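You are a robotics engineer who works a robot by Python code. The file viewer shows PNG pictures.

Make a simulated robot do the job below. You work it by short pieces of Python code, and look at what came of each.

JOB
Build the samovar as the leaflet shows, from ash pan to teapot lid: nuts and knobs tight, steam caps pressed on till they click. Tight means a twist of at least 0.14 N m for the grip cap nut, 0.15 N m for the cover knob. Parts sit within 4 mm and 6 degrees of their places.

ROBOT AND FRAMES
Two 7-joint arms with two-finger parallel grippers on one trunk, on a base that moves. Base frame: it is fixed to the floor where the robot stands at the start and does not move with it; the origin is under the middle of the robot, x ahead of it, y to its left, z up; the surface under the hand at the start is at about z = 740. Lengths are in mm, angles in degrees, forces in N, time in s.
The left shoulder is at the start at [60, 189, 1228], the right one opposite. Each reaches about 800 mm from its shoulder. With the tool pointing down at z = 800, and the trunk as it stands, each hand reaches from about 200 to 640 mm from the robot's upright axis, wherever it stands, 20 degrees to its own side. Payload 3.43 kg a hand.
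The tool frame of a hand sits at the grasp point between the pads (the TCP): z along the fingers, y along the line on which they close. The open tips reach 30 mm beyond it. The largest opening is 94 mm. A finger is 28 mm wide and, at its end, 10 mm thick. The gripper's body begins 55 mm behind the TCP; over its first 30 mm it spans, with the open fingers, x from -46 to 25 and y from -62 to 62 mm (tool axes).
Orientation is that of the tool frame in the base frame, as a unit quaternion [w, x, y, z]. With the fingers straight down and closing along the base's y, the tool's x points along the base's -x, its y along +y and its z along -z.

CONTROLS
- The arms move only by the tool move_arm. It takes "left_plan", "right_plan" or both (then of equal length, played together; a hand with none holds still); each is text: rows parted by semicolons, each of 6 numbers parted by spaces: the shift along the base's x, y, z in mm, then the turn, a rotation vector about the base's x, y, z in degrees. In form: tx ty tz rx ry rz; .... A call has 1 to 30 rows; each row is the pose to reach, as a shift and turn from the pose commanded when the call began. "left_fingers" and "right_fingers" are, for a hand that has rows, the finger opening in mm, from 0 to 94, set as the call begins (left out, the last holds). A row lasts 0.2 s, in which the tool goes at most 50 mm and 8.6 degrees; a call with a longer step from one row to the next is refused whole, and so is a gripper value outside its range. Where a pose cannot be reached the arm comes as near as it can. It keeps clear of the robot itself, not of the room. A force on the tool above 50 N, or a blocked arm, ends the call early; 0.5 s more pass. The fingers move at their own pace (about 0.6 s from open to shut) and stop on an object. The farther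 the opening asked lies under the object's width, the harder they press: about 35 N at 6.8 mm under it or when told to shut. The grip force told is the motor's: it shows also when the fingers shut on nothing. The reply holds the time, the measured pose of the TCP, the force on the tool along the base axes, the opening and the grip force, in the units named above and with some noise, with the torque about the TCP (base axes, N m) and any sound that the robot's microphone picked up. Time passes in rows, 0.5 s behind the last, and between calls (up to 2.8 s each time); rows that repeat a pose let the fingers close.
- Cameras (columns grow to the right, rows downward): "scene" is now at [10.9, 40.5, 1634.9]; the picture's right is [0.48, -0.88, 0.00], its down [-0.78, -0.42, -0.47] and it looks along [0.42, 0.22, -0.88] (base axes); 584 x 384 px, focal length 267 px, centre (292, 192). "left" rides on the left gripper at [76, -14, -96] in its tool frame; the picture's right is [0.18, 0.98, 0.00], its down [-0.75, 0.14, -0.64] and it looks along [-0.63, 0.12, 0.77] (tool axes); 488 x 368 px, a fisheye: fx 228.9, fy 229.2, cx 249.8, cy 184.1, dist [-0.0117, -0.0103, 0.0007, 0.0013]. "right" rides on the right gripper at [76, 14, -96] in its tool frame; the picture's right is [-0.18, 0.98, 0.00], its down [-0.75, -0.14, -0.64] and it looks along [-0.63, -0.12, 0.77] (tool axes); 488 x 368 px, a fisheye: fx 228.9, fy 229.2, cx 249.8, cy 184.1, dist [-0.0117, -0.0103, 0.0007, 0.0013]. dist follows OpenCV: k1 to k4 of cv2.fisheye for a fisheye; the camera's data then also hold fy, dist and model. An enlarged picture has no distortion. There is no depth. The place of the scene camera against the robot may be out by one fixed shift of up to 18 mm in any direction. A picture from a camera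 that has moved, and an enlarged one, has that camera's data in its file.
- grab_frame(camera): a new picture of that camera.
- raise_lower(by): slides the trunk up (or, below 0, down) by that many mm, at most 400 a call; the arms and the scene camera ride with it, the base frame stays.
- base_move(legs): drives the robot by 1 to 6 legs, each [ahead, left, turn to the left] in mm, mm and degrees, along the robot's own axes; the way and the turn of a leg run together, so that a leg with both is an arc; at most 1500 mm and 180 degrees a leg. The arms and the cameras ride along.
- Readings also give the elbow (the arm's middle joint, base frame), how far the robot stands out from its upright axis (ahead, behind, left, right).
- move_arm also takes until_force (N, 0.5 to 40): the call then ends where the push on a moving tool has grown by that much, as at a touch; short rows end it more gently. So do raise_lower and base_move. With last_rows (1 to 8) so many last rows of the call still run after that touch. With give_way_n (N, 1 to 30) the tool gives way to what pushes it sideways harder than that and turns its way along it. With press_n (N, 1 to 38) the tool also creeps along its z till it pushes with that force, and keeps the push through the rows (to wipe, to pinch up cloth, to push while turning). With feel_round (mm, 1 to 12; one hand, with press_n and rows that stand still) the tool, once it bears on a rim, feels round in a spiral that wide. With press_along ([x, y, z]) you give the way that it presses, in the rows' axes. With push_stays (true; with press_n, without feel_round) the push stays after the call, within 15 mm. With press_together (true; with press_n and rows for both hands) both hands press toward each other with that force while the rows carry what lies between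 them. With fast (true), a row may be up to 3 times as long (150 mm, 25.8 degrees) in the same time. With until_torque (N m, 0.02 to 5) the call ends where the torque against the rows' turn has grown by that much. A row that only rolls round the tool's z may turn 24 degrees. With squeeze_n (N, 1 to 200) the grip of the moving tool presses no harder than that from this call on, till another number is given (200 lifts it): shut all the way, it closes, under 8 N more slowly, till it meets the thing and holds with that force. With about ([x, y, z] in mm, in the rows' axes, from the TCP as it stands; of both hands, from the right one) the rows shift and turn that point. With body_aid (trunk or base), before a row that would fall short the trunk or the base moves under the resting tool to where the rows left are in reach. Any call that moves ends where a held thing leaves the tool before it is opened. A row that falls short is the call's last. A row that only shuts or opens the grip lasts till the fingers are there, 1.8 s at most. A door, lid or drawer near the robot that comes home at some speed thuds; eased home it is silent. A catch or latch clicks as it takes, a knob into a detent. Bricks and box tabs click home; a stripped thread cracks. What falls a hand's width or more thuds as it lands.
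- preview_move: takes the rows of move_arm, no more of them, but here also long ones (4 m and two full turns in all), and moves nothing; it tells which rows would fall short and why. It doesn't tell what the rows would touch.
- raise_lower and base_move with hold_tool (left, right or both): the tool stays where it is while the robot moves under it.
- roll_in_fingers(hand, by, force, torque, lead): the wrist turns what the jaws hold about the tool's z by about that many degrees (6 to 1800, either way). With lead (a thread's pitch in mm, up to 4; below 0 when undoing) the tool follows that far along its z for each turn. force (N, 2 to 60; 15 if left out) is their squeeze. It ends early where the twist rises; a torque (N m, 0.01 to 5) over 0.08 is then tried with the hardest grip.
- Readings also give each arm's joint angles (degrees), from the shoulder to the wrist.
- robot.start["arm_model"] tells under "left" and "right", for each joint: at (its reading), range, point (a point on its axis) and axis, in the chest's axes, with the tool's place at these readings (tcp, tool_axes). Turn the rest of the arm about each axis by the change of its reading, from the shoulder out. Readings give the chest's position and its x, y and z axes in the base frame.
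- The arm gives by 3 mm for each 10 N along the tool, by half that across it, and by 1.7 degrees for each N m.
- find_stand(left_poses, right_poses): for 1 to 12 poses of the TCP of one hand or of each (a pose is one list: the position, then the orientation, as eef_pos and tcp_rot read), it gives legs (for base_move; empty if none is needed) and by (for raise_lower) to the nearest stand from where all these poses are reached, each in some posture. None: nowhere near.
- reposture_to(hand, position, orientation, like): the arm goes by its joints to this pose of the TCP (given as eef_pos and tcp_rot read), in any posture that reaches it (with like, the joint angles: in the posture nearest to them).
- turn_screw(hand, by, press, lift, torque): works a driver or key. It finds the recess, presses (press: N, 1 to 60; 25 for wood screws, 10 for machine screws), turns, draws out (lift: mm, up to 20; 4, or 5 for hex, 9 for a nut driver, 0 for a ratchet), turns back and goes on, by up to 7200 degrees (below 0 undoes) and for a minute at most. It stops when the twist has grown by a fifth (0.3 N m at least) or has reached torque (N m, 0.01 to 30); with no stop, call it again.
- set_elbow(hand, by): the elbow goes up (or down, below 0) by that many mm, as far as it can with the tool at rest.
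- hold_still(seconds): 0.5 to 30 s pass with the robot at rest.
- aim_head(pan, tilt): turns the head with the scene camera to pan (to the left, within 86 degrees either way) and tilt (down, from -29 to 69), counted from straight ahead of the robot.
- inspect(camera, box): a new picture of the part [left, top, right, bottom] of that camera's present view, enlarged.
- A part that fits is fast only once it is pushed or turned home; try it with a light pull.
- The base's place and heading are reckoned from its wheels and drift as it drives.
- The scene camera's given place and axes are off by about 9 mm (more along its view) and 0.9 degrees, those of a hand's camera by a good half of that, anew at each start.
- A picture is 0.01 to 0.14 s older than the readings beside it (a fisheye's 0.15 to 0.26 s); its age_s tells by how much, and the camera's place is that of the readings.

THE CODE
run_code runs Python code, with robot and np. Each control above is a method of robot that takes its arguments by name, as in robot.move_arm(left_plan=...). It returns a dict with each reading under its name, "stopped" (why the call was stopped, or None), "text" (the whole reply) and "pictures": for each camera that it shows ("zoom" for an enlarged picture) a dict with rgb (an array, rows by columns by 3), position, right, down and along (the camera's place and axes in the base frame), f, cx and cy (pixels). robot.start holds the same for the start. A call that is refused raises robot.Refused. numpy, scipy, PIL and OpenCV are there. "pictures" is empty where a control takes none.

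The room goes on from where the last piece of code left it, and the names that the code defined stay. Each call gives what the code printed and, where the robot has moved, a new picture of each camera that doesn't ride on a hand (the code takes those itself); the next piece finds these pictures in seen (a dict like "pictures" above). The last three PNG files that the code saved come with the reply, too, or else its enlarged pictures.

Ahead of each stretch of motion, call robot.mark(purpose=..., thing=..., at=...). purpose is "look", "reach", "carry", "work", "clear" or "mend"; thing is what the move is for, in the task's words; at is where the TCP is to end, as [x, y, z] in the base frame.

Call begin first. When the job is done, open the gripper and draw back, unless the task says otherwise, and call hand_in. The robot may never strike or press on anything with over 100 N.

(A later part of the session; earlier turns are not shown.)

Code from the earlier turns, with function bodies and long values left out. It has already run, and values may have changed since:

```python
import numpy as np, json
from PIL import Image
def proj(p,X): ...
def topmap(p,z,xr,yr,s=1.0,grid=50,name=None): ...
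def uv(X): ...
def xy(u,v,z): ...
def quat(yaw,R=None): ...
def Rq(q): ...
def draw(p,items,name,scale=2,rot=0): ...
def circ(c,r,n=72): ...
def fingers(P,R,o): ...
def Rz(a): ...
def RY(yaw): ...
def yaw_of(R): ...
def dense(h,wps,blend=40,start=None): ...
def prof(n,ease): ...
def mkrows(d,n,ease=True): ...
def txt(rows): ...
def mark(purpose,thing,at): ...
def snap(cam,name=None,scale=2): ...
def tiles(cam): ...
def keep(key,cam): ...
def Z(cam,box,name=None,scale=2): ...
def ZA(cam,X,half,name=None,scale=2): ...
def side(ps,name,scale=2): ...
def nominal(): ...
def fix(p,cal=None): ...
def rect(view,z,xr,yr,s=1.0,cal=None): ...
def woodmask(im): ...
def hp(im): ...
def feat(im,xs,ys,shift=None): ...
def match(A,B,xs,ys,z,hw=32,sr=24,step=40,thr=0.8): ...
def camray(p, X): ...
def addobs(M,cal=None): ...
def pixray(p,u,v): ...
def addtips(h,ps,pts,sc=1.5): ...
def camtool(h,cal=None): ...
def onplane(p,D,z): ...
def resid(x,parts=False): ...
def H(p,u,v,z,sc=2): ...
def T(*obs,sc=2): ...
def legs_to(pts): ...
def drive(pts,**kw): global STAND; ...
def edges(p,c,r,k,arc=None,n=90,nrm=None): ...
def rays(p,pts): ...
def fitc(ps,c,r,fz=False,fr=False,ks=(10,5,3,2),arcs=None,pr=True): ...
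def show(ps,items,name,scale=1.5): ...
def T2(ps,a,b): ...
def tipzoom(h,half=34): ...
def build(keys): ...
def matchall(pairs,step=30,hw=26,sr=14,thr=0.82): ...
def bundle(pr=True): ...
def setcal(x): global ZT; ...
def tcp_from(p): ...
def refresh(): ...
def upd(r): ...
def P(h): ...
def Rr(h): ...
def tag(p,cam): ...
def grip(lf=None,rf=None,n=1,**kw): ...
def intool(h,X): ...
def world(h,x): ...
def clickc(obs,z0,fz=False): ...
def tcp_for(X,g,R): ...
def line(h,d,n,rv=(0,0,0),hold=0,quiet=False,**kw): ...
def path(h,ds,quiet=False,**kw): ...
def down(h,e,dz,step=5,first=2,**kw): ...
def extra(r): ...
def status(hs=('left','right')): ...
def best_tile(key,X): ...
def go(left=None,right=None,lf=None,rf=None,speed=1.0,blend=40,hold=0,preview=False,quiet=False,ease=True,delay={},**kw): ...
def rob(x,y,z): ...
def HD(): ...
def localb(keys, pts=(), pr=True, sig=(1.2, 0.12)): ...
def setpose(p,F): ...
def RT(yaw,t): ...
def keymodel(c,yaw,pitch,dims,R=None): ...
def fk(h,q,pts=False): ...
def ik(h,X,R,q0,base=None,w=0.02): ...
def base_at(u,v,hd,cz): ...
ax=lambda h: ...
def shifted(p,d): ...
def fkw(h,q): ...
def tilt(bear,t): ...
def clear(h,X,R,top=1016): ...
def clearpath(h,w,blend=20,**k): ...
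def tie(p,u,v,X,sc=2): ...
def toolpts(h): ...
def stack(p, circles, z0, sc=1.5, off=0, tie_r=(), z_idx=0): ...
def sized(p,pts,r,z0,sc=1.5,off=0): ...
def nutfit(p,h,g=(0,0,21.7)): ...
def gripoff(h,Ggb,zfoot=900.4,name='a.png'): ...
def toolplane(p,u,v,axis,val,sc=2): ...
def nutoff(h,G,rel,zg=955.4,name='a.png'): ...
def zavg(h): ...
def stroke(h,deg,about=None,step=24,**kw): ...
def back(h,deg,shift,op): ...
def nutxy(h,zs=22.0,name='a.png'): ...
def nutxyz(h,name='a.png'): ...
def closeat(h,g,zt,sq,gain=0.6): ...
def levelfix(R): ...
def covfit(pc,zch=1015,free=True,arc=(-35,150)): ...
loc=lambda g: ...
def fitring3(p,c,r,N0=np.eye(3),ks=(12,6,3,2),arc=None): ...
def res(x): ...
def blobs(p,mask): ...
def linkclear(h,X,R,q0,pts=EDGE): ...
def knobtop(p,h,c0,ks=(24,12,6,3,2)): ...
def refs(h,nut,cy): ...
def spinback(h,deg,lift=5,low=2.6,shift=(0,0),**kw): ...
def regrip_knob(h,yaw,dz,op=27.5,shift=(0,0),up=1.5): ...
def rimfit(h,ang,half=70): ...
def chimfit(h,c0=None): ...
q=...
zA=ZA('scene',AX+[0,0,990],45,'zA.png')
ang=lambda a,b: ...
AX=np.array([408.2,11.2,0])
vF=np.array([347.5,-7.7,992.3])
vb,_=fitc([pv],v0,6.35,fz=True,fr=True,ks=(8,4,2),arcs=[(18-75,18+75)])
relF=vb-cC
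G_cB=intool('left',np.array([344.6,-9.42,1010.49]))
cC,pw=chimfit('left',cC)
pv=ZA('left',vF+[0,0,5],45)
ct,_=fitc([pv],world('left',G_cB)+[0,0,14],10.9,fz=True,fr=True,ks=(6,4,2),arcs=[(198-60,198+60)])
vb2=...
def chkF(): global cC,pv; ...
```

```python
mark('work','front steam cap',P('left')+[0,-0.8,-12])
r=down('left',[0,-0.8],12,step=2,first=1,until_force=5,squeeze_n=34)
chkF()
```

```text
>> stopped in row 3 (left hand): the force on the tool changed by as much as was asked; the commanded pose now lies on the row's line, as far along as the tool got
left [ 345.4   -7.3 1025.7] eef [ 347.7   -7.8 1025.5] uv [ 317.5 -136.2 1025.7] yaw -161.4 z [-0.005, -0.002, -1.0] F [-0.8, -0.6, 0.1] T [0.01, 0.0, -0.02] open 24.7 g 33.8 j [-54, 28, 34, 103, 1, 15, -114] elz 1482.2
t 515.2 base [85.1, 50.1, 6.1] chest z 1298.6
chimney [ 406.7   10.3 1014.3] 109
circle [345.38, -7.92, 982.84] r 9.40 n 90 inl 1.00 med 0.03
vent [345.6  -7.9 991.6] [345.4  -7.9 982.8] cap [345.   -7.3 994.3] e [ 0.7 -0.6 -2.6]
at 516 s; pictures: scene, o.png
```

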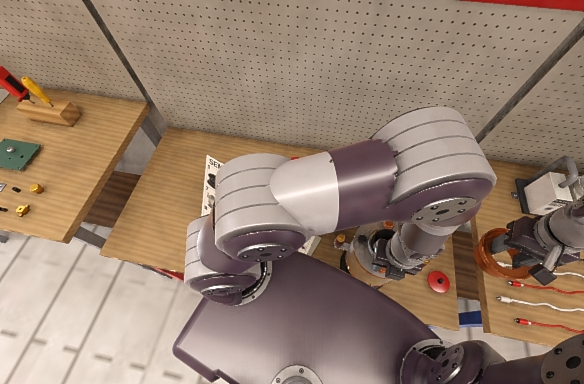

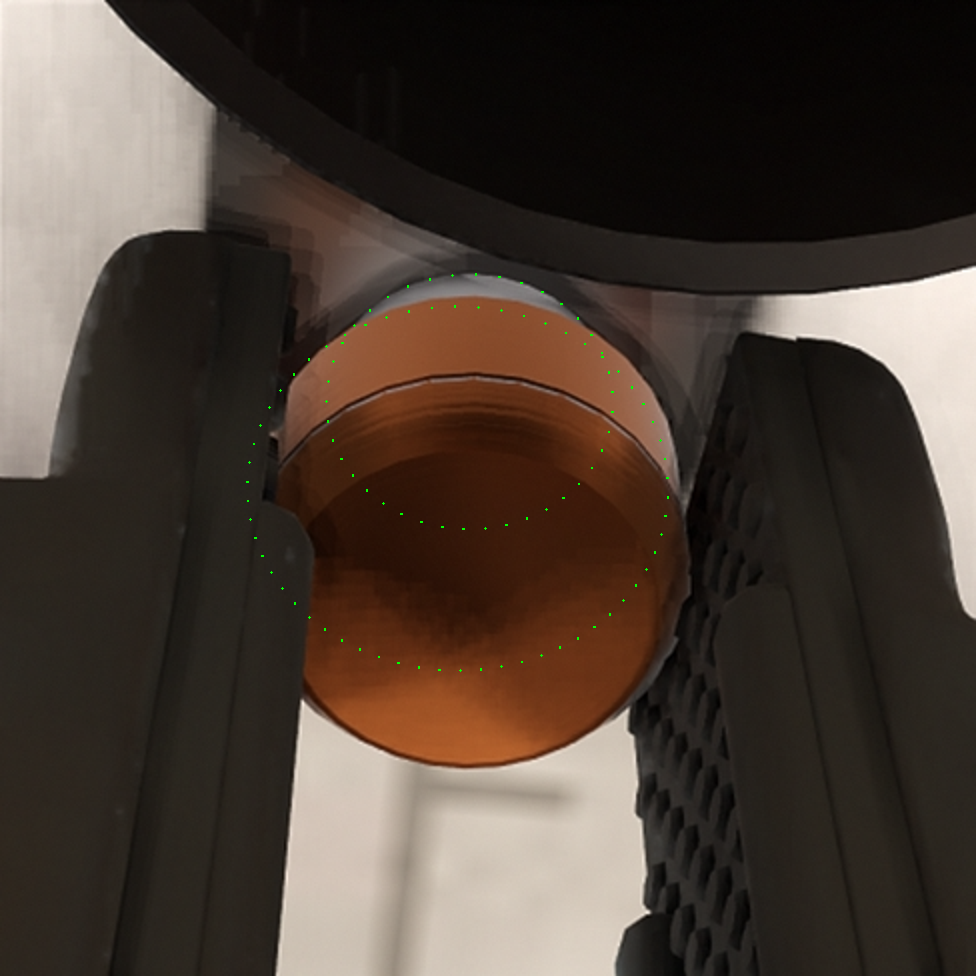

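```python
print(r['text'][:1500])
zs=ZA('scene',vF,14,'zs.png')
zr=ZA('right',vF,30,'zr.png')
```

```text
clock: 515.2
left_eef_pos: [347.7, -7.8, 1025.5]
left_tcp_rot: [0.002, 0.987, 0.163, -0.003]
left_contact_force: [-0.8, -0.6, 0.1]
left_wrist_torque: [0.01, 0.0, -0.02]
left_opening: 24.7
left_gripper_force: 33.8
left_joint angles: [-54.3, 27.6, 34.4, 102.9, 1.0, 15.1, -113.9]
left_elbow: [278.6, 70.2, 1482.2]
right_eef_pos: [484.3, -199.2, 1125.5]
right_tcp_rot: [0.001, -0.054, 0.999, -0.001]
right_contact_force: [0.6, 0.1, -1.1]
right_wrist_torque: [0.03, 0.01, 0.0]
right_opening: 45.1
right_gripper_force: 0.1
right_joint angles: [17.7, 9.1, 34.0, 106.6, -0.3, 30.2, -17.7]
right_elbow: [318.7, -163.7, 1549.8]
left joints allow a turn about the tool's z of: [60.0, -120.0]
trunk travel left (down, up): [-871.0, 119.0]
robot x, y, heading: [85.1, 50.1, 6.1]
stands out: [422.0, 258.0, 279.0, 338.0]
chest position: [86.7, 48.6, 1298.6]
chest axes: [[0.9946, 0.1037, -0.001], [-0.1037, 0.9946, 0.001], [0.0011, -0.0009, 1.0]]
head pan, tilt: [28.4, 61.7]
stopped in row 3 (left hand): the force on the tool changed by as much as was asked; the commanded pose now lies on the row's line, as far along as the tool got
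at 519 s; pictures: zs.png, zr.png
```

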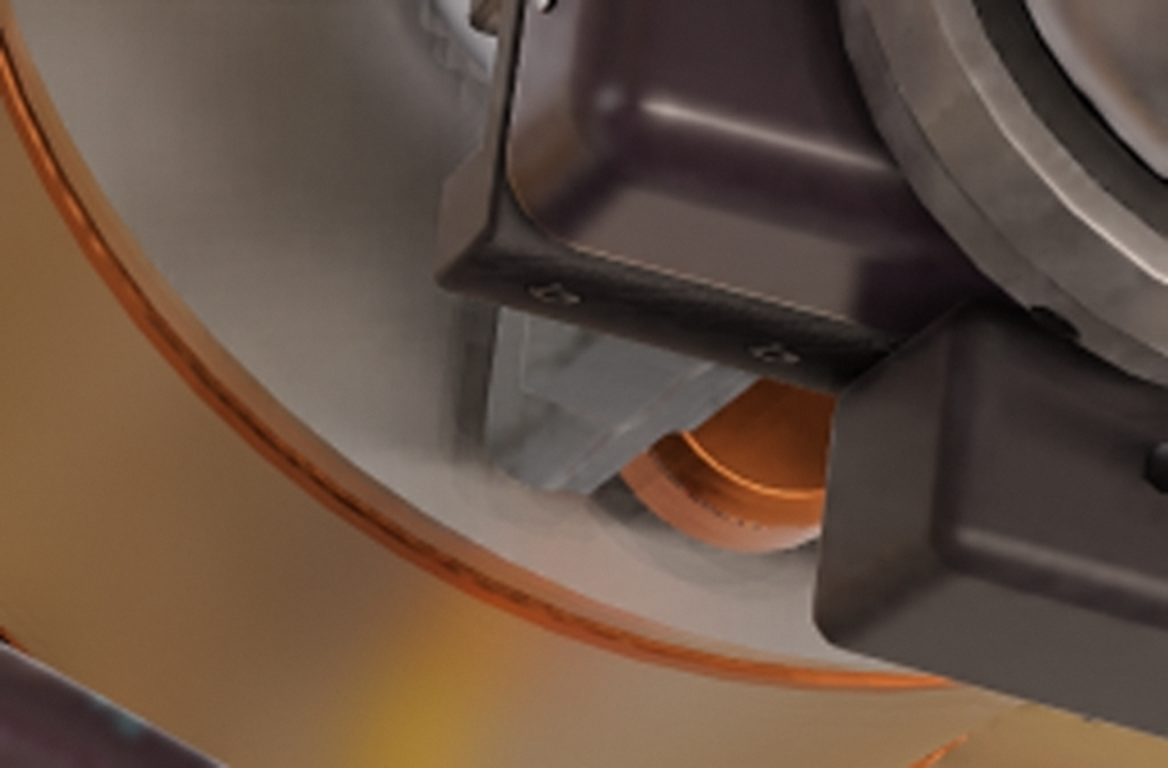

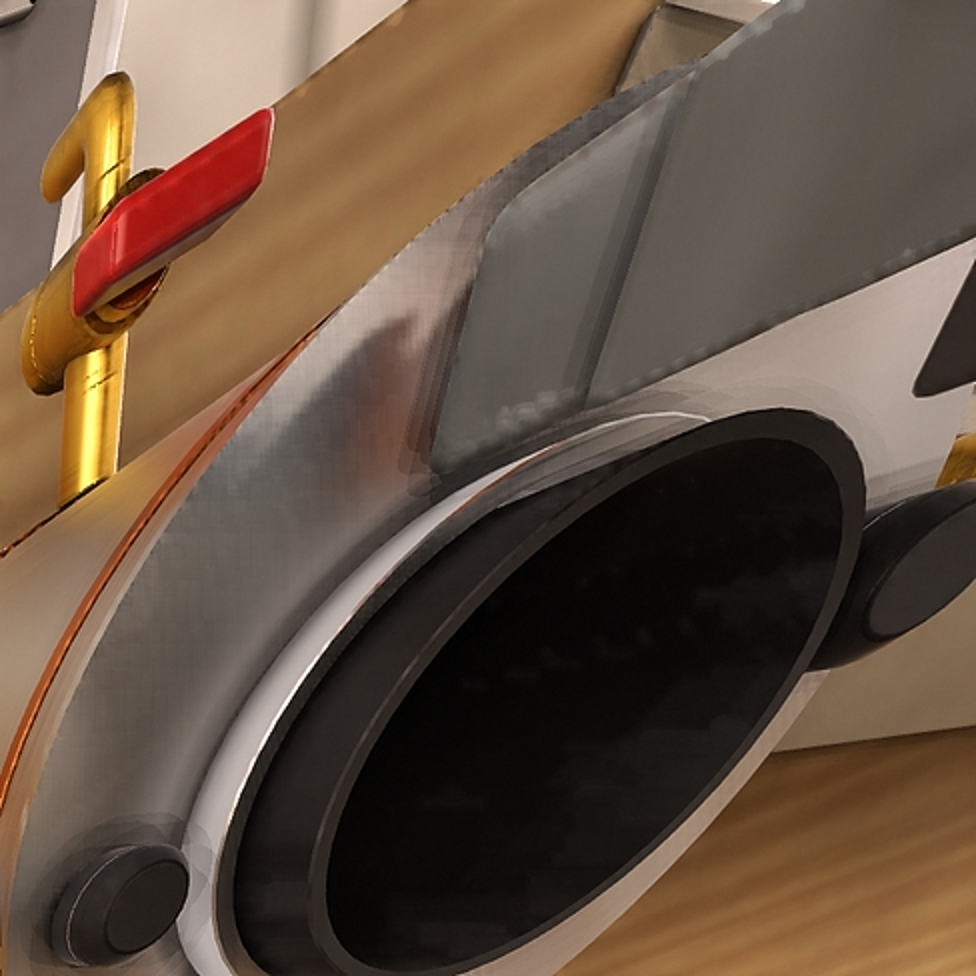

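```python
zs2=ZA('scene',vF+[10,10,0],32)
cr,_=fitc([zs2],[408.2,11.3,983],82.7,fz=True,fr=True,ks=(6,3,2),arcs=[(110,225)])
crA,_=fitc([zA],[408.2,11.3,983],82.7,fz=True,fr=True,ks=(6,3,2),arcs=[(110,225)])
vent_s=np.array([347.53,-7.71,992.3])+cr-crA; print('vent in scene',vent_s)
c0=H(zs,790,400,1008); print(c0)
for z in (1005,1008):
    a,_=fitc([zs2],np.r_[H(zs,795,385,z)[:2],z],10.9,fz=True,fr=True,ks=(5,3,2),arcs=[(150,230)])
    b,_=fitc([zs2],np.r_[a[:2],z-14],13,fz=True,fr=True,ks=(5,3,2),arcs=[(140,220)])
    print(z,'scene: cap-vent',(a-vent_s).round(2),(b-vent_s).round(2))
show([zs2],[circ(cr,82.7,120),circ(a,10.9,40),circ(b,13,40)],'o.png',2)
pv=ZA('left',vF+[0,0,5],45)
vb2,_=fitc([pv],[345.4,-7.9,982.8],9.4,fz=True,fr=True,ks=(6,3,2),arcs=[(18-35,18+25)])
for dz in (0,-1.5,-3):
    cb=world('left',G_cB); O=fix(pv)['position']; cb=cb+(cb-O)*dz/(cb-O)[2]
    b,rb=fitc([pv],cb,13*(1-dz/127),fz=True,fr=False,ks=(6,3,2),arcs=[(18-60,18+60)],pr=False)
    print(dz,'hand: cap-vent',(b-vb2-[0,0,9.3]).round(2),rb)
```

```text
circle [405.5, 10.73, 983.0] r 82.70 n 85 inl 0.69 med 0.21
circle [407.99, 11.58, 983.0] r 82.70 n 89 inl 0.83 med 0.17
vent in scene [345.   -8.6 992.3]
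[ 345.4   -9.  1008. ]
circle [347.94, -6.39, 1005.0] r 10.90 n 88 inl 0.89 med 0.12
circle [347.84, -7.55, 991.0] r 13.00 n 83 inl 0.99 med 0.09
1005 scene: cap-vent [ 2.9  2.2 12.7] [ 2.8  1.  -1.3]
circle [346.92, -5.95, 1008.0] r 10.90 n 88 inl 0.89 med 0.12
circle [346.85, -7.13, 994.0] r 13.00 n 83 inl 0.99 med 0.10
1008 scene: cap-vent [ 1.9  2.6 15.7] [1.8 1.4 1.7]
circle [345.6, -8.4, 982.8] r 9.40 n 90 inl 1.00 med 0.03
0 hand: cap-vent [0.5 0.7 2.2] 12.871704902681367
-1.5 hand: cap-vent [-0.3  0.3  0.7] 13.027420124060798
-3 hand: cap-vent [-1.1 -0.2 -0.8] 13.179834249033915
at 522 s; pictures: o.png
```

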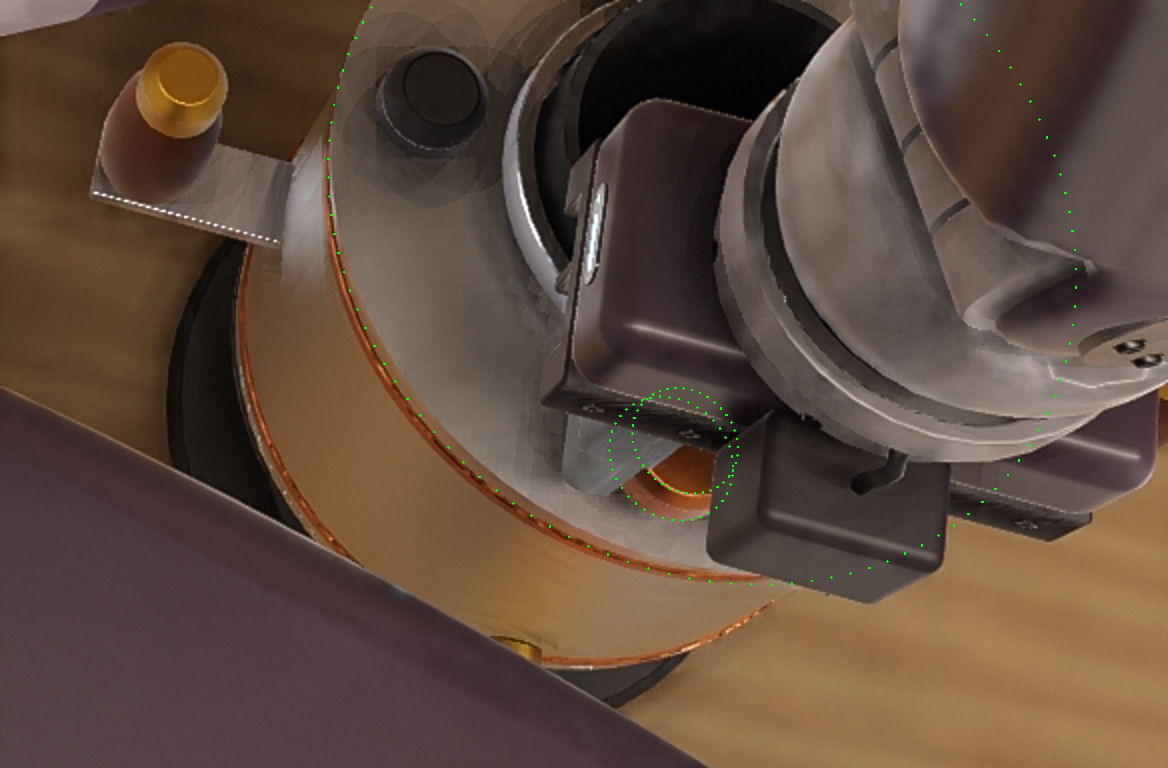

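```python
ka,rk=fitc([zA],H(zA,437,319,1004.8),8.5,fz=True,ks=(4,3,2))
kb,_=fitc([zs2],H(zs2,442,88,1004.8),rk,fz=True,fr=True,ks=(4,3,2))
na,rn=fitc([zA],H(zA,259,312,971),6.5,fz=True,ks=(4,3,2))
nb,_=fitc([zs2],H(zs2,184,76,971),rn,fz=True,fr=True,ks=(4,3,2))
print(kb-ka,nb-na)
sh=(kb-ka+nb-na)/2
vent_s=np.array([347.53,-7.71,992.3])+sh; print(vent_s)
show([zs2],[circ(np.array([408.17,11.35,983])+sh,82.7,120),circ(vent_s,13,40),circ(vent_s+[0,0,14],10.9,40),circ(kb,rk,30),circ(nb,rn,30)],'o.png',2)
show([zs],[circ(np.array([408.17,11.35,983])+sh,82.7,400),circ(vent_s,13,60),circ(vent_s+[0,0,14],10.9,60)],'o2.png',2)
```

```text
circle [388.45, 71.77, 1004.8] r 8.57 n 86 inl 0.71 med 0.18
circle [388.17, 71.94, 1004.8] r 8.57 n 90 inl 0.91 med 0.13
circle [372.09, 120.84, 971.0] r 6.47 n 90 inl 0.77 med 0.18
circle [371.95, 120.79, 971.0] r 6.47 n 83 inl 0.76 med 0.26
[-0.3  0.2 -0. ] [-0.1 -0.1  0. ]
[347.3  -7.7 992.3]
at 522 s; pictures: o.png, o2.png
```

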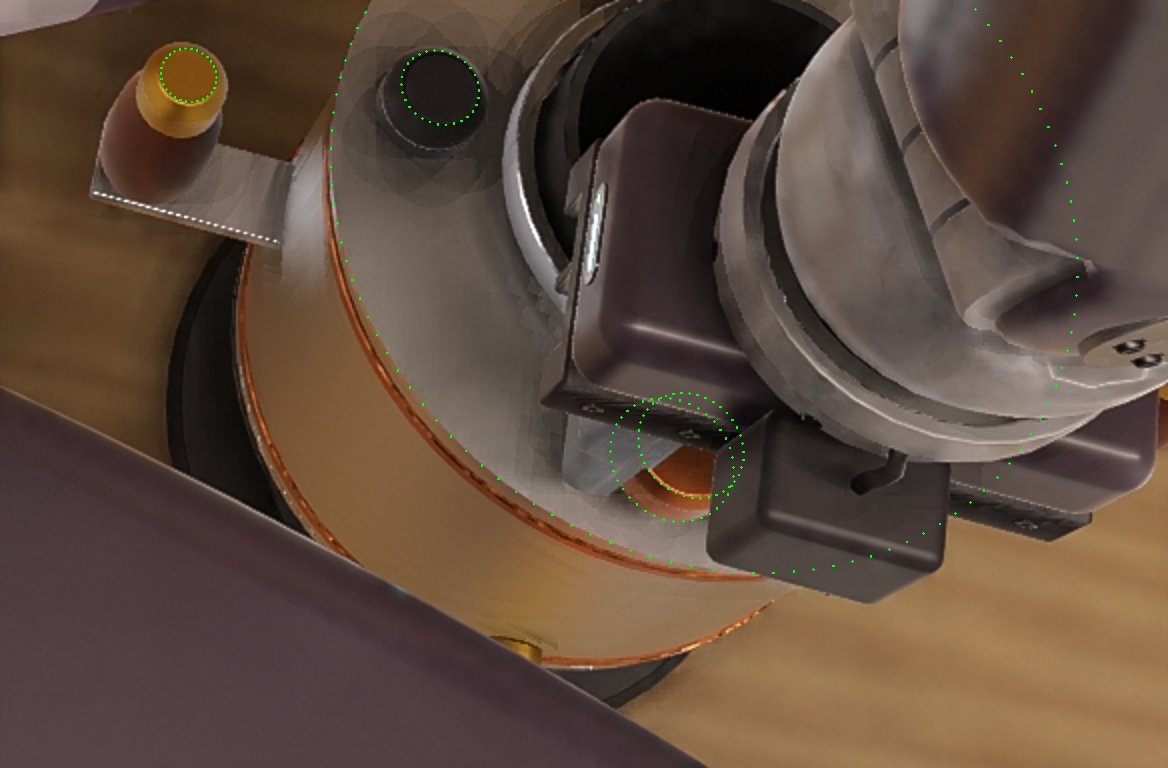

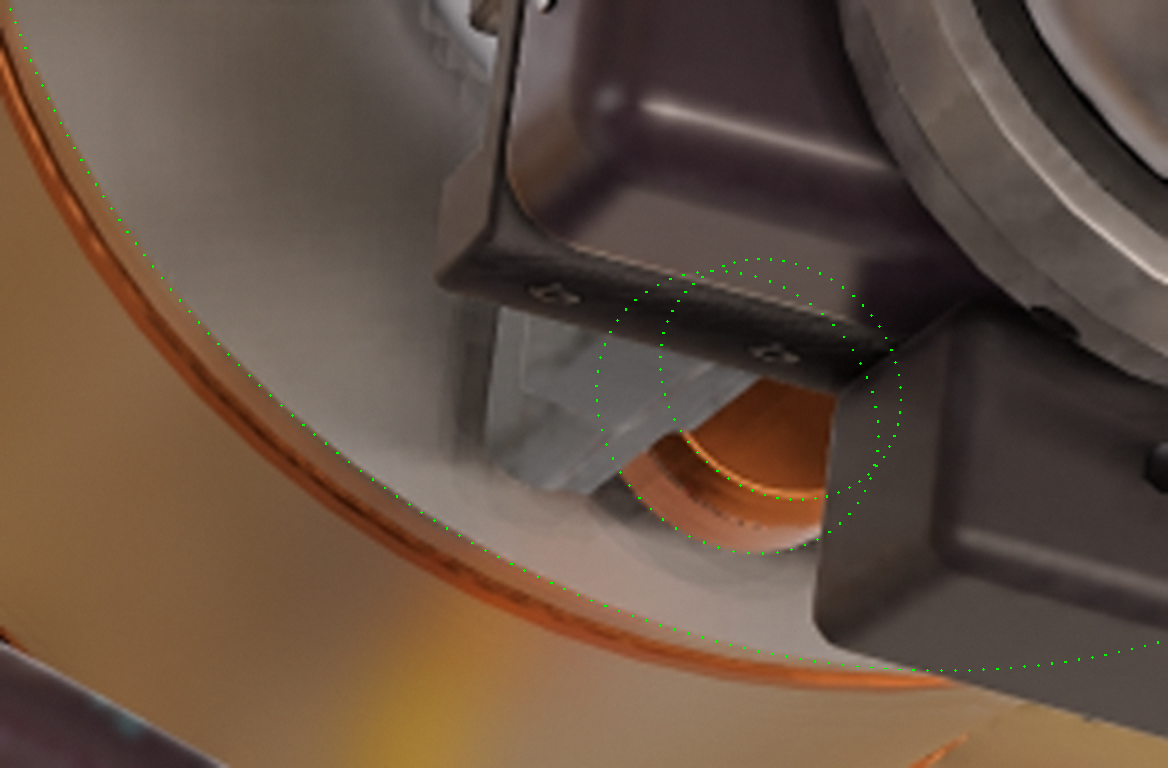

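```python
z0=P('left')[2]
r=down('left',[0.2,-0.6],11,step=1.5,first=1,until_force=9)
print(P('left')[2]-z0, r.get('heard'))
pv=ZA('left',vF+[0,0,5],45,'pv.png')
```

```text
left [ 346.7   -7.9 1016.2] eef [ 349.4   -7.3 1017.9] uv [ 318.5 -137.2 1016.2] yaw -161.5 z [-0.006, -0.001, -1.0] F [-1.2, 0.9, 8.3] T [0.05, 0.05, 0.01] open 24.7 g 34.3 j [-54, 29, 35, 102, 1, 14, -114] elz 1475.2
t 525.6 base [85.1, 50.1, 6.1] chest z 1299.1
-9.515425655170702 None
at 526 s; pictures: scene, pv.png
```

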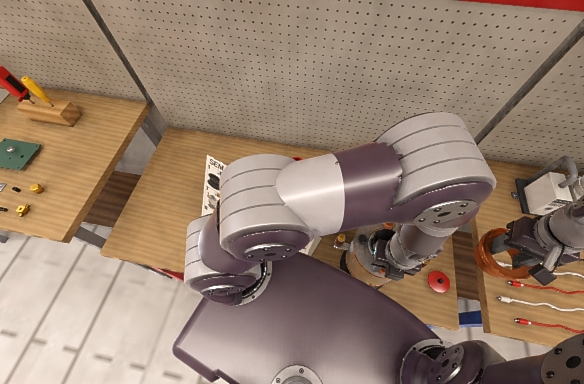

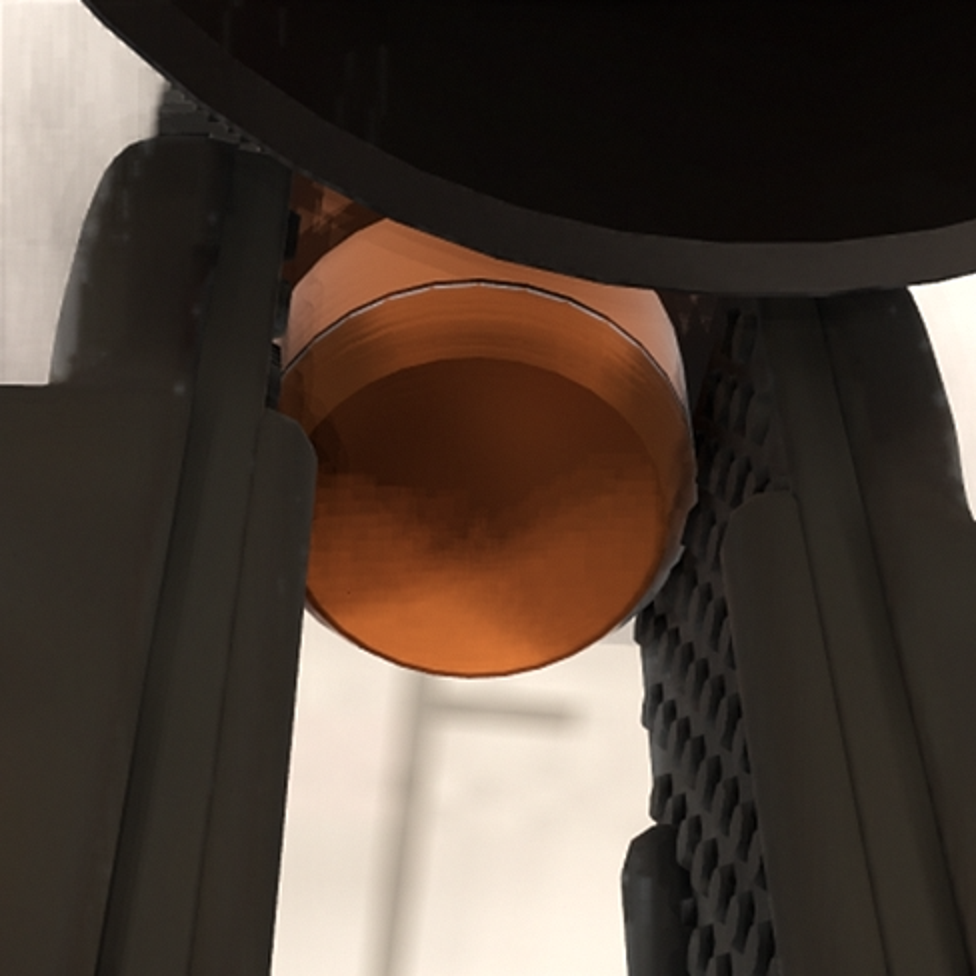

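```python
z0=P('left')[2]
r=down('left',[0,0],8,step=1.5,until_force=15)
print(P('left')[2]-z0, r.get('heard'))
```

```text
>> stopped in row 6 (left hand): the force on the tool changed by as much as was asked; the commanded pose now lies on the row's line, as far along as the tool got
left [ 346.8   -7.3 1015.9] eef [ 349.4   -8.2 1015.4] uv [ 318.8 -136.7 1015.9] yaw -161.4 z [-0.005, -0.002, -1.0] F [-0.9, 0.6, 2.8] T [0.01, 0.02, 0.0] open 24.5 g 33.7 j [-54, 29, 35, 102, 1, 14, -114] elz 1475.4
t 529.6 base [85.1, 50.1, 6.0] chest z 1299.1
-0.3145914889347523 None
at 530 s; pictures: scene
```

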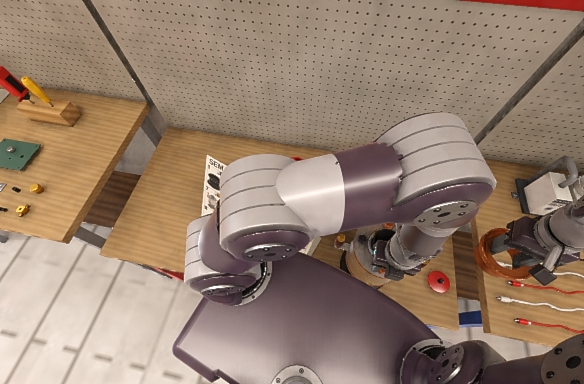

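```python
print(r['text'][-900:])
cC,pw=chimfit('left',cC)
pv=ZA('left',vF+[0,0,5],45)
cb=world('left',G_cB); print(cb)
ct,rt=fitc([pv],cb+[0,0,14],10.9,fz=True,fr=True,ks=(6,4,2),arcs=[(198-60,198+60)])
cm,rm=fitc([pv],cb+[0,0,9.9],13,fz=True,fr=True,ks=(6,4,2),arcs=[(18-60,18+60)])
print(ct-cC, cm-cC, relF, intool('left',ct), intool('left',cm))
show([pv],[circ(ct,10.9,40),circ(cm,13,60)],'o.png',2)
zr=ZA('right',vF,30,'zr.png')
```

```text
angles: [-54.3, 29.2, 34.8, 101.8, 1.1, 14.1, -114.1]
left_elbow: [281.1, 68.6, 1475.4]
right_eef_pos: [483.9, -199.7, 1125.3]
right_tcp_rot: [0.001, -0.054, 0.999, -0.001]
right_contact_force: [0.1, 0.3, -0.9]
right_wrist_torque: [0.02, 0.01, 0.02]
right_opening: 45.1
right_gripper_force: 0.0
right_joint angles: [17.8, 9.1, 34.0, 106.5, -0.3, 30.2, -17.8]
right_elbow: [318.7, -163.7, 1549.8]
left joints allow a turn about the tool's z of: [60.0, -120.0]
trunk travel left (down, up): [-871.0, 119.0]
robot x, y, heading: [85.1, 50.1, 6.0]
stands out: [422.0, 258.0, 279.0, 338.0]
chest position: [85.3, 49.2, 1299.1]
chest axes: [[0.9946, 0.1036, -0.0009], [-0.1036, 0.9946, 0.0011], [0.001, -0.001, 1.0]]
head pan, tilt: [28.4, 61.7]
stopped in row 6 (left hand): the force on the tool changed by as much as was asked; the commanded pose now lies on the row's line, as far along as the tool got
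chimney [ 406.2   11.3 1014.2] 106
[346.4  -7.3 984.4]
circle [345.31, -7.78, 998.45] r 10.90 n 86 inl 1.00 med 0.03
circle [345.75, -7.57, 994.35] r 13.00 n 88 inl 1.00 med 0.09
[-60.9 -19.1 -15.7] [-60.5 -18.9 -19.8] [-61.  -18.2 -22.7] [-1.5 -0.  17.4] [-1.  -0.1 21.5]
at 533 s; pictures: o.png, zr.png
```

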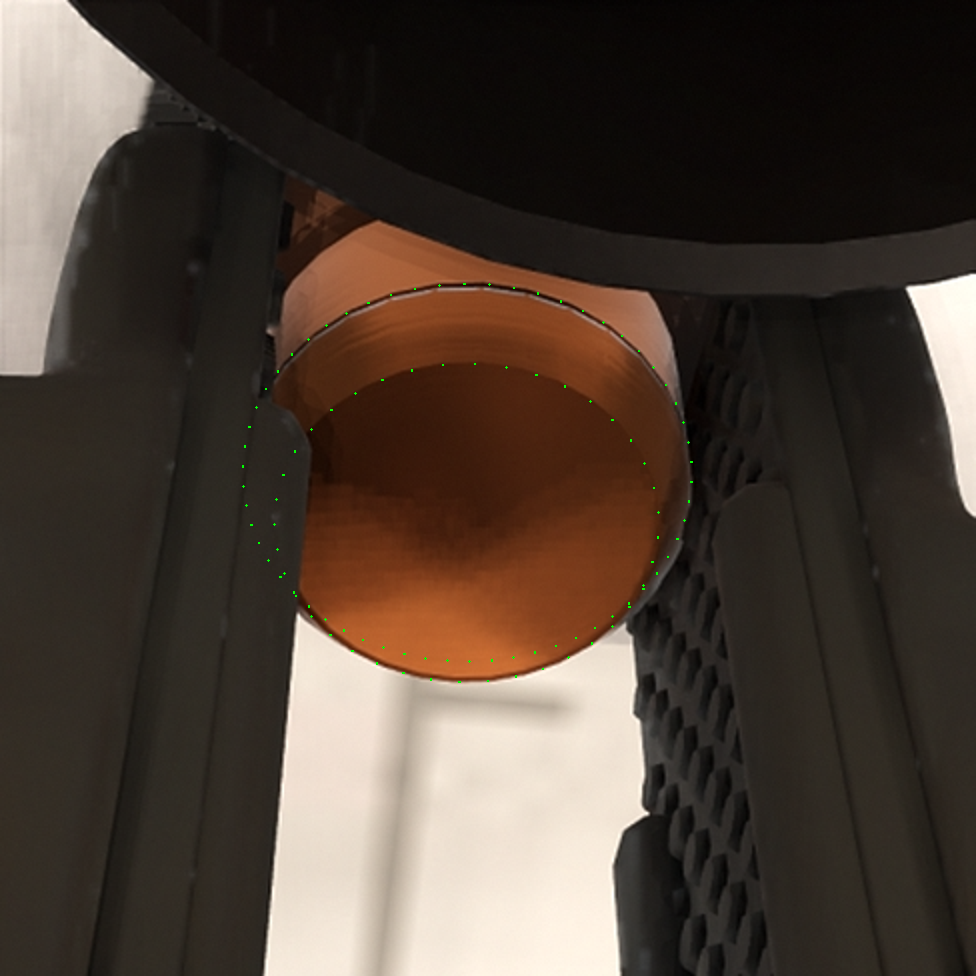

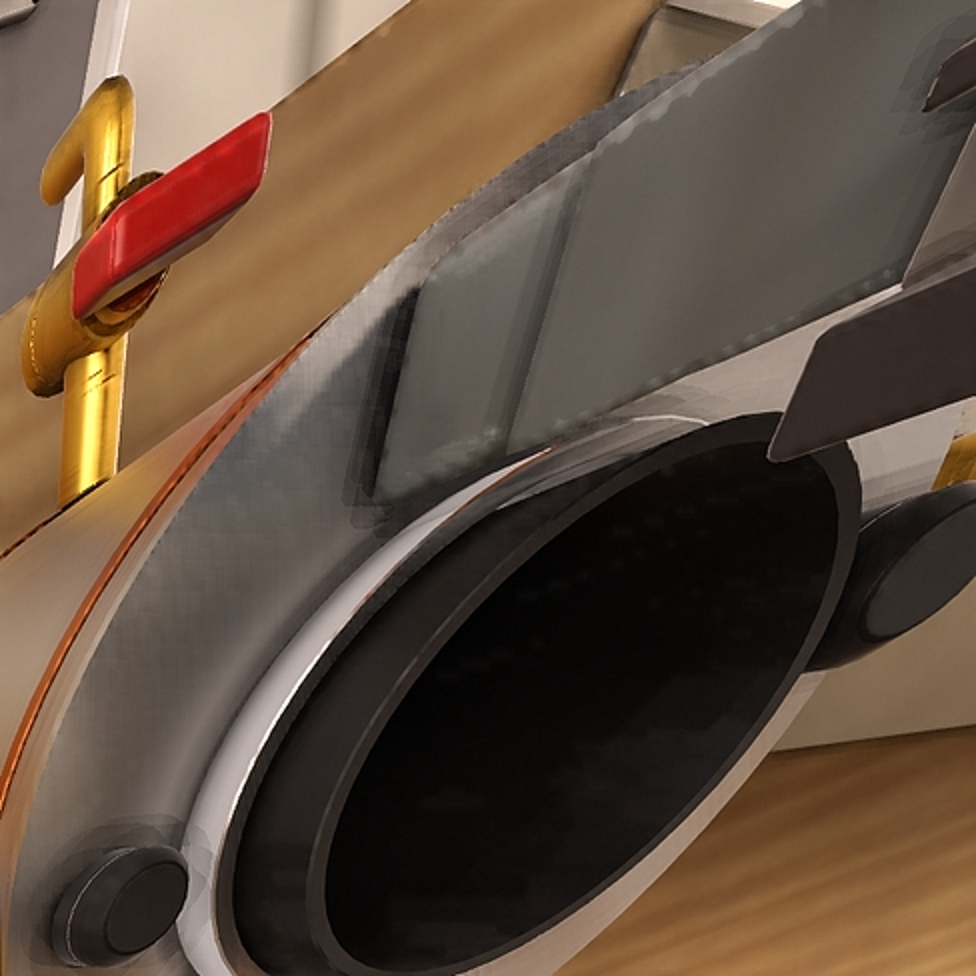

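```python
ct2,rt2=fitc([pv],ct,10.9,fz=True,fr=False,ks=(3,2),arcs=[(-40,260)])
ct3,rt3=fitc([pv],ct,10.9,fz=False,fr=True,ks=(3,2),arcs=[(-40,260)])
print(ct3-cC,intool('left',ct3))
zr2=ZA('right',AX+[0,0,995],62,'zr2.png')
zs=ZA('scene',vF,14)
show([zs],[circ(np.array([408.17,11.35,983])+sh,82.7,400),circ(vent_s+[0,0,-8.3],13,60),circ(vent_s+[0,0,14-8.3],10.9,60)],'o2.png',2)
# back cap in the earlier scene picture
vB=2*np.array([408.17,11.35,0])-np.array([347.53,-7.71,0])
for z in (996,998,1000):
    a,_=fitc([zA],H(zA,665,197,z),10.9,fz=True,fr=True,ks=(3,2),pr=False); print(z,(a-vB).round(2))
```

```text
circle [345.37, -7.77, 998.45] r 10.95 n 75 inl 1.00 med 0.03
circle [345.69, -7.59, 998.98] r 10.90 n 75 inl 1.00 med 0.03
[-60.5 -18.9 -15.2] [-1.1 -0.1 16.9]
996 [  1.6   0.  996. ]
998 [  0.5   0.2 998. ]
1000 [  -0.7    0.5 1000. ]
at 536 s; pictures: zr2.png, o2.png
```

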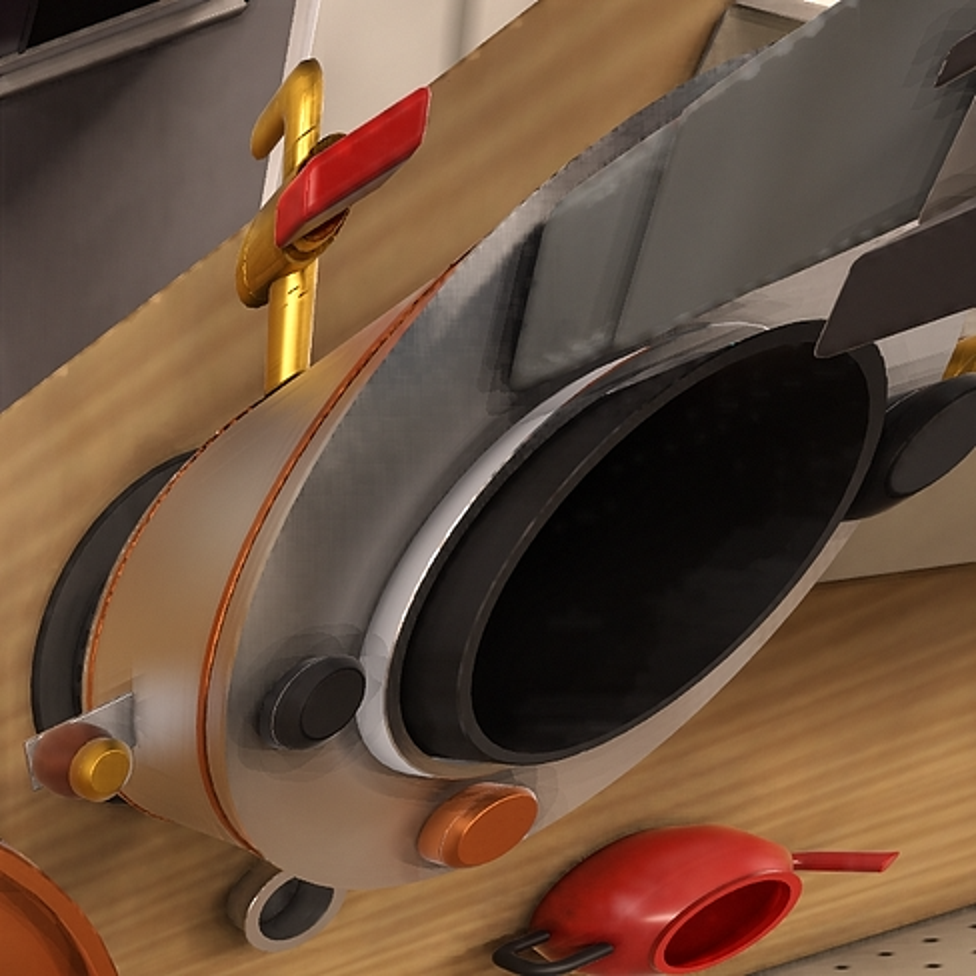

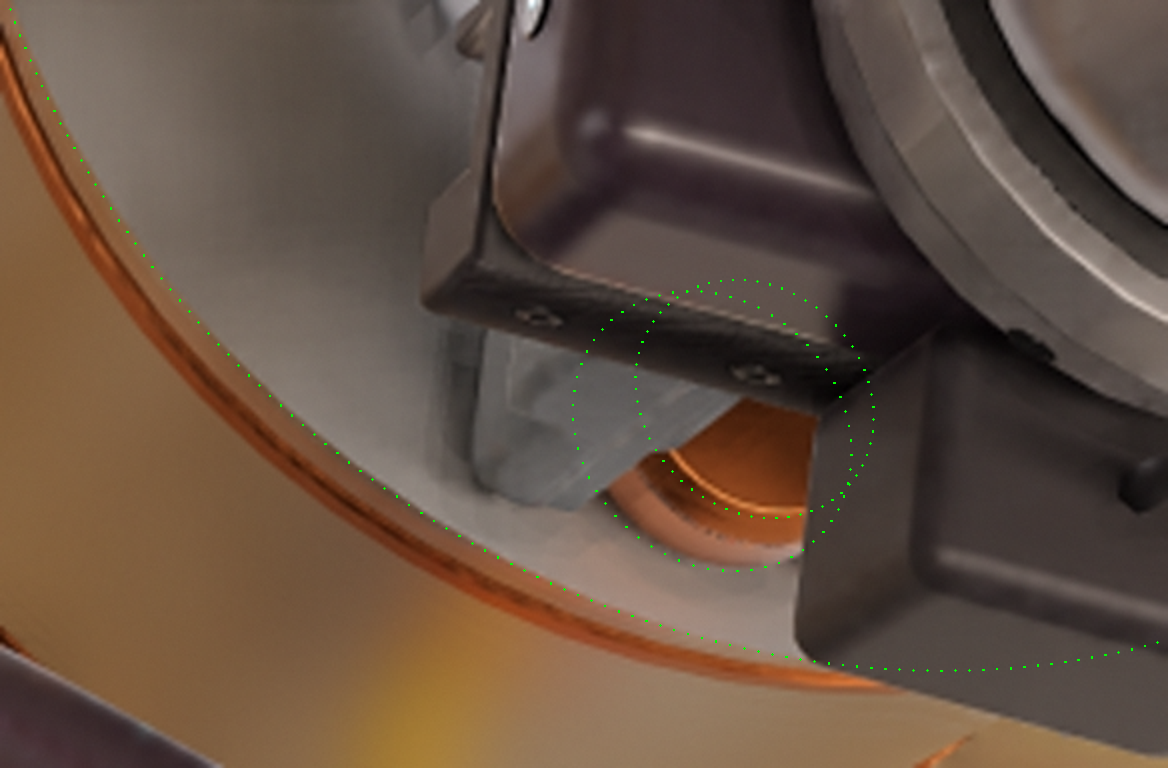

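```python
cC0=cC.copy(); ct0=ct3.copy()
r=line('left',[0,0,4],4,until_force=5.5)
cC,pw=chimfit('left',cC)
pv=ZA('left',vF+[0,0,5],45)
ct3,rt3=fitc([pv],world('left',[-1.1,-0.1,16.9]),10.9,fz=True,fr=True,ks=(5,3,2),arcs=[(-40,260)])
ct3,rt3=fitc([pv],ct3,10.9,fz=False,fr=True,ks=(3,2),arcs=[(-40,260)])
print(ct3-cC,ct0-cC0,intool('left',ct3))
show([pv],[circ(ct3,10.9,40)],'o.png',2)
```

```text
left [ 346.8   -7.1 1020.7] eef [ 350.1   -8.3 1019.8] uv [ 318.9 -136.5 1020.7] yaw -161.3 z [-0.007, -0.0, -1.0] F [0.5, 0.5, -1.1] T [0.05, 0.0, -0.03] open 24.5 g 34.4 j [-54, 29, 35, 102, 1, 15, -114] elz 1478.3
t 539.2 base [85.1, 50.1, 6.1] chest z 1299.2
chimney [ 406.2   11.8 1016.1] 107
circle [345.53, -7.44, 1003.85] r 10.90 n 67 inl 1.00 med 0.02
circle [345.66, -7.36, 1004.08] r 10.90 n 67 inl 1.00 med 0.02
[-60.6 -19.2 -12.1] [-60.5 -18.9 -15.2] [-1.1 -0.1 16.7]
at 541 s; pictures: scene, o.png
```

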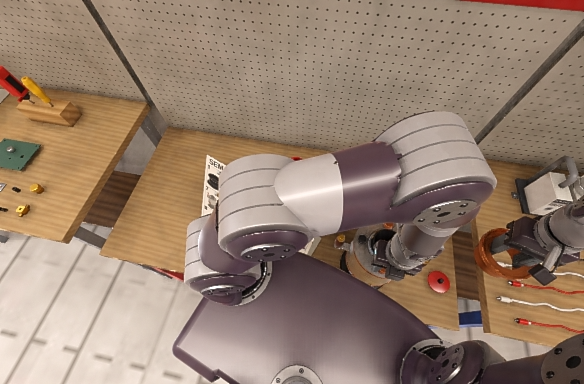

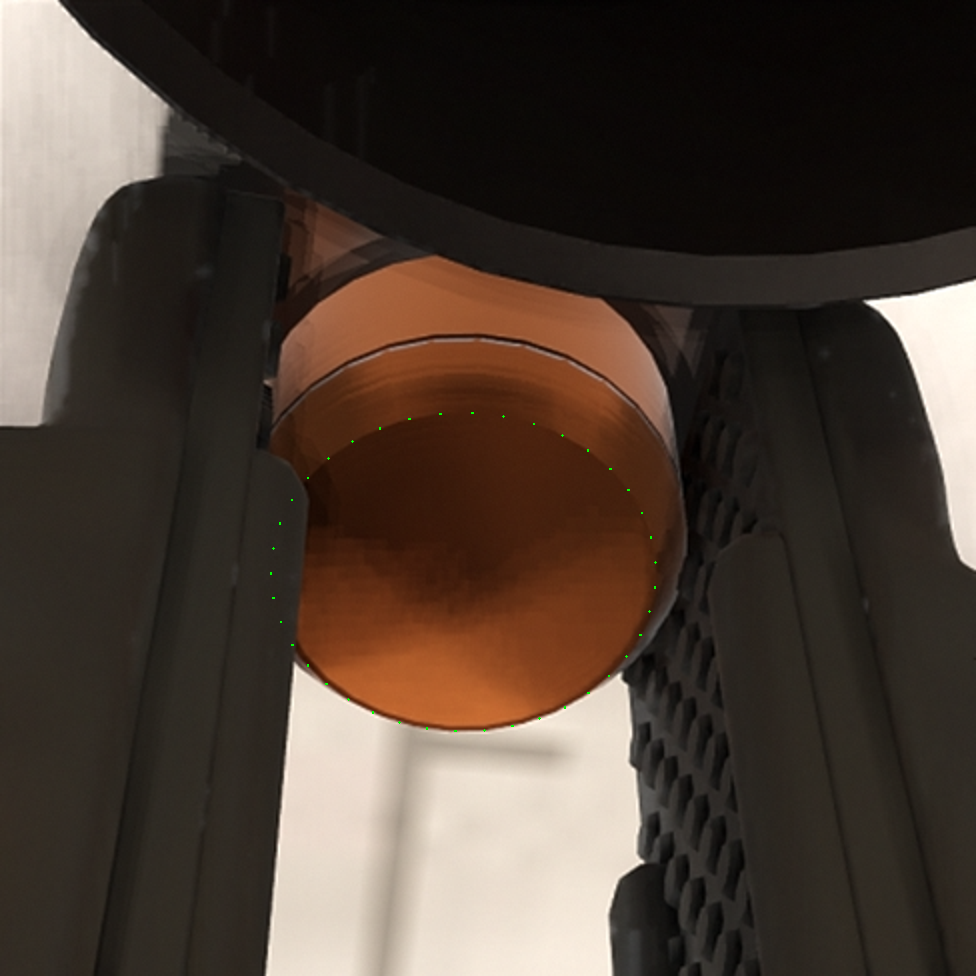

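```python
q=Z('right',(lambda c:[c[0]-62,c[1]-62,c[0]+62,c[1]+62])(proj(snap('right'),AX+[10,0,995])[0]),'q.png')
c0=AX+[0,0,1015]
best=None
for dx in (-4,0,4):
  for dy in (-4,0,4):
    c1,_=fitc([q],c0+[dx,dy,0],35.7,fz=True,fr=True,ks=(10,5,2),pr=False)
    O,d=rays(q,edges(q,c1,35.7,2,None)); X=O+d*((c1[2]-O[2])/d[:,2])[:,None]; s=np.sum(np.abs(np.hypot(*(X-c1)[:,:2].T)-35.7)<0.3)
    if best is None or s>best[0]: best=(s,c1)
cq=best[1]; print(best)
show([q],[circ(cq,35.7,90),circ(cq,38.8,90),circ(cq+[0,0,-32],82.7,150),circ(cq+[60.6,19.06,-16.2],10.9,40),circ(cq+[60.6,19.06,-30.2],13,40),circ(cq+[0,0,-18.7],44.3,90)],'o.png',2)
```

```text
Traceback (most recent call last):
  File "code244", line 1, in <module>
    q=Z('right',(lambda c:[c[0]-62,c[1]-62,c[0]+62,c[1]+62])(proj(snap('right'),AX+[10,0,995])[0]),'q.png')
  File "code13", line 3, in Z
    p=tag(robot.inspect(camera=cam,box=[float(b) for b in box])['pictures']['zoom'],cam)
          ~~~~~~~~~~~~~^^^^^^^^^^^^^^^^^^^^^^^^^^^^^^^^^^^^^^^^
Refused: -7.663821896448724 is not a number from 0 to 368
at 543 s; pictures: none, as the robot has not moved
```

```python
q=ZA('right',AX+[10,0,995],62)
c0=AX+[0,0,1015]
best=None
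for dx in (-4,0,4):
  for dy in (-4,0,4):
    c1,_=fitc([q],c0+[dx,dy,0],35.7,fz=True,fr=True,ks=(10,5,2),pr=False)
    O,d=rays(q,edges(q,c1,35.7,2,None)); X=O+d*((c1[2]-O[2])/d[:,2])[:,None]; s=np.sum(np.abs(np.hypot(*(X-c1)[:,:2].T)-35.7)<0.3)
    if best is None or s>best[0]: best=(s,c1)
cq=best[1]; print(best)
show([q],[circ(cq,35.7,90),circ(cq,38.8,90),circ(cq+[0,0,-32],82.7,150),circ(cq+[60.6,19.06,-16.2],10.9,40),circ(cq+[60.6,19.06,-30.2],13,40),circ(cq+[0,0,-18.7],44.3,90)],'o.png',2)
```

```text
(np.int64(42), array([ 407.7,   11.5, 1015. ]))
at 545 s; pictures: o.png
```

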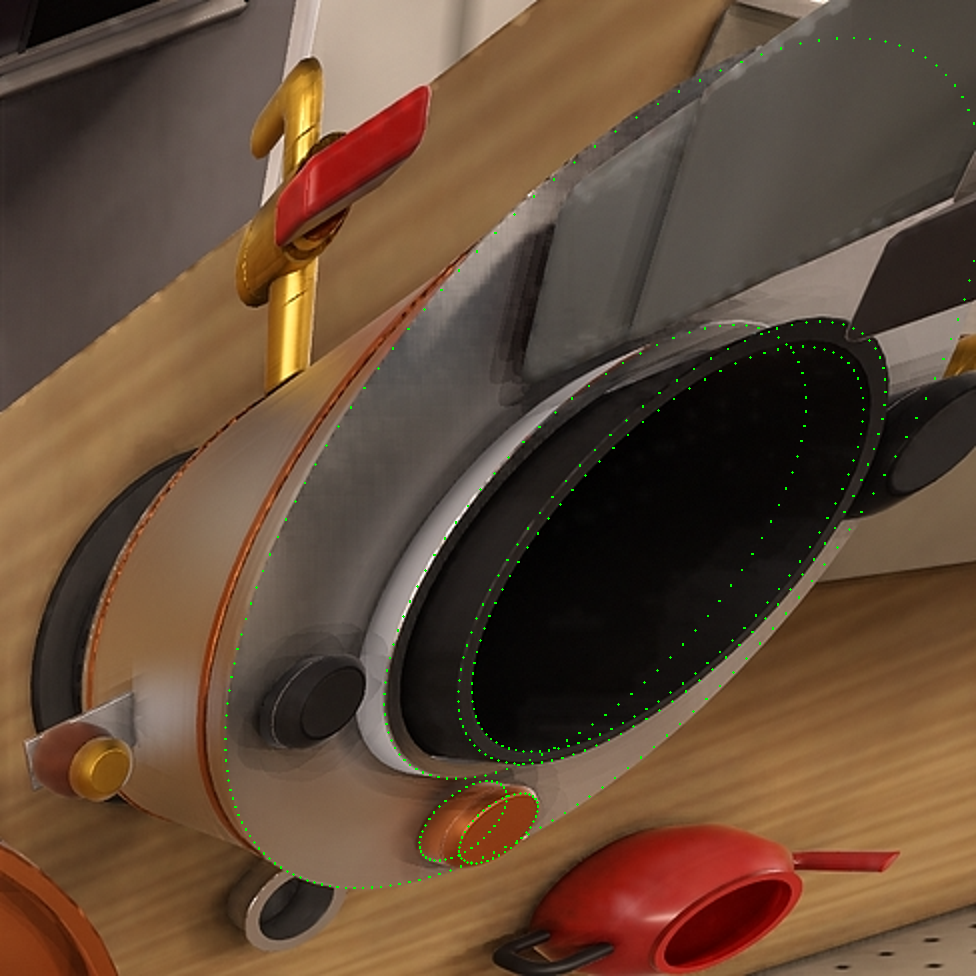

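```python
q2=ZA('right',vF+[0,-15,0],25)
off=cq-cC
items=[]
for zt in (30,33):
    pts=np.array([world('left',[x,y,zt]) for x,y in [(-14,22.3),(14,22.3),(14,12.3),(-14,12.3),(-14,22.3)]])+off
    items.append(pts); print(pts.round(1))
pts0=pts.copy(); pts0[:,2]=983; items.append(pts0)
show([q2],items+[circ(cq+[0,0,-32],82.7,400),circ(cq+[0,0,-18.7],44.3,200)],'o.png',2)
Image.fromarray(q2['rgb']).resize((976,976),Image.BICUBIC).save('q2.png')
```

```text
[[341.9 -33.  989.6]
 [368.5 -24.  989.5]
 [365.3 -14.6 989.5]
 [338.7 -23.5 989.7]
 [341.9 -33.  989.6]]
[[341.9 -33.  986.6]
 [368.4 -24.  986.5]
 [365.2 -14.6 986.5]
 [338.7 -23.5 986.7]
 [341.9 -33.  986.6]]
at 547 s; pictures: o.png, q2.png
```

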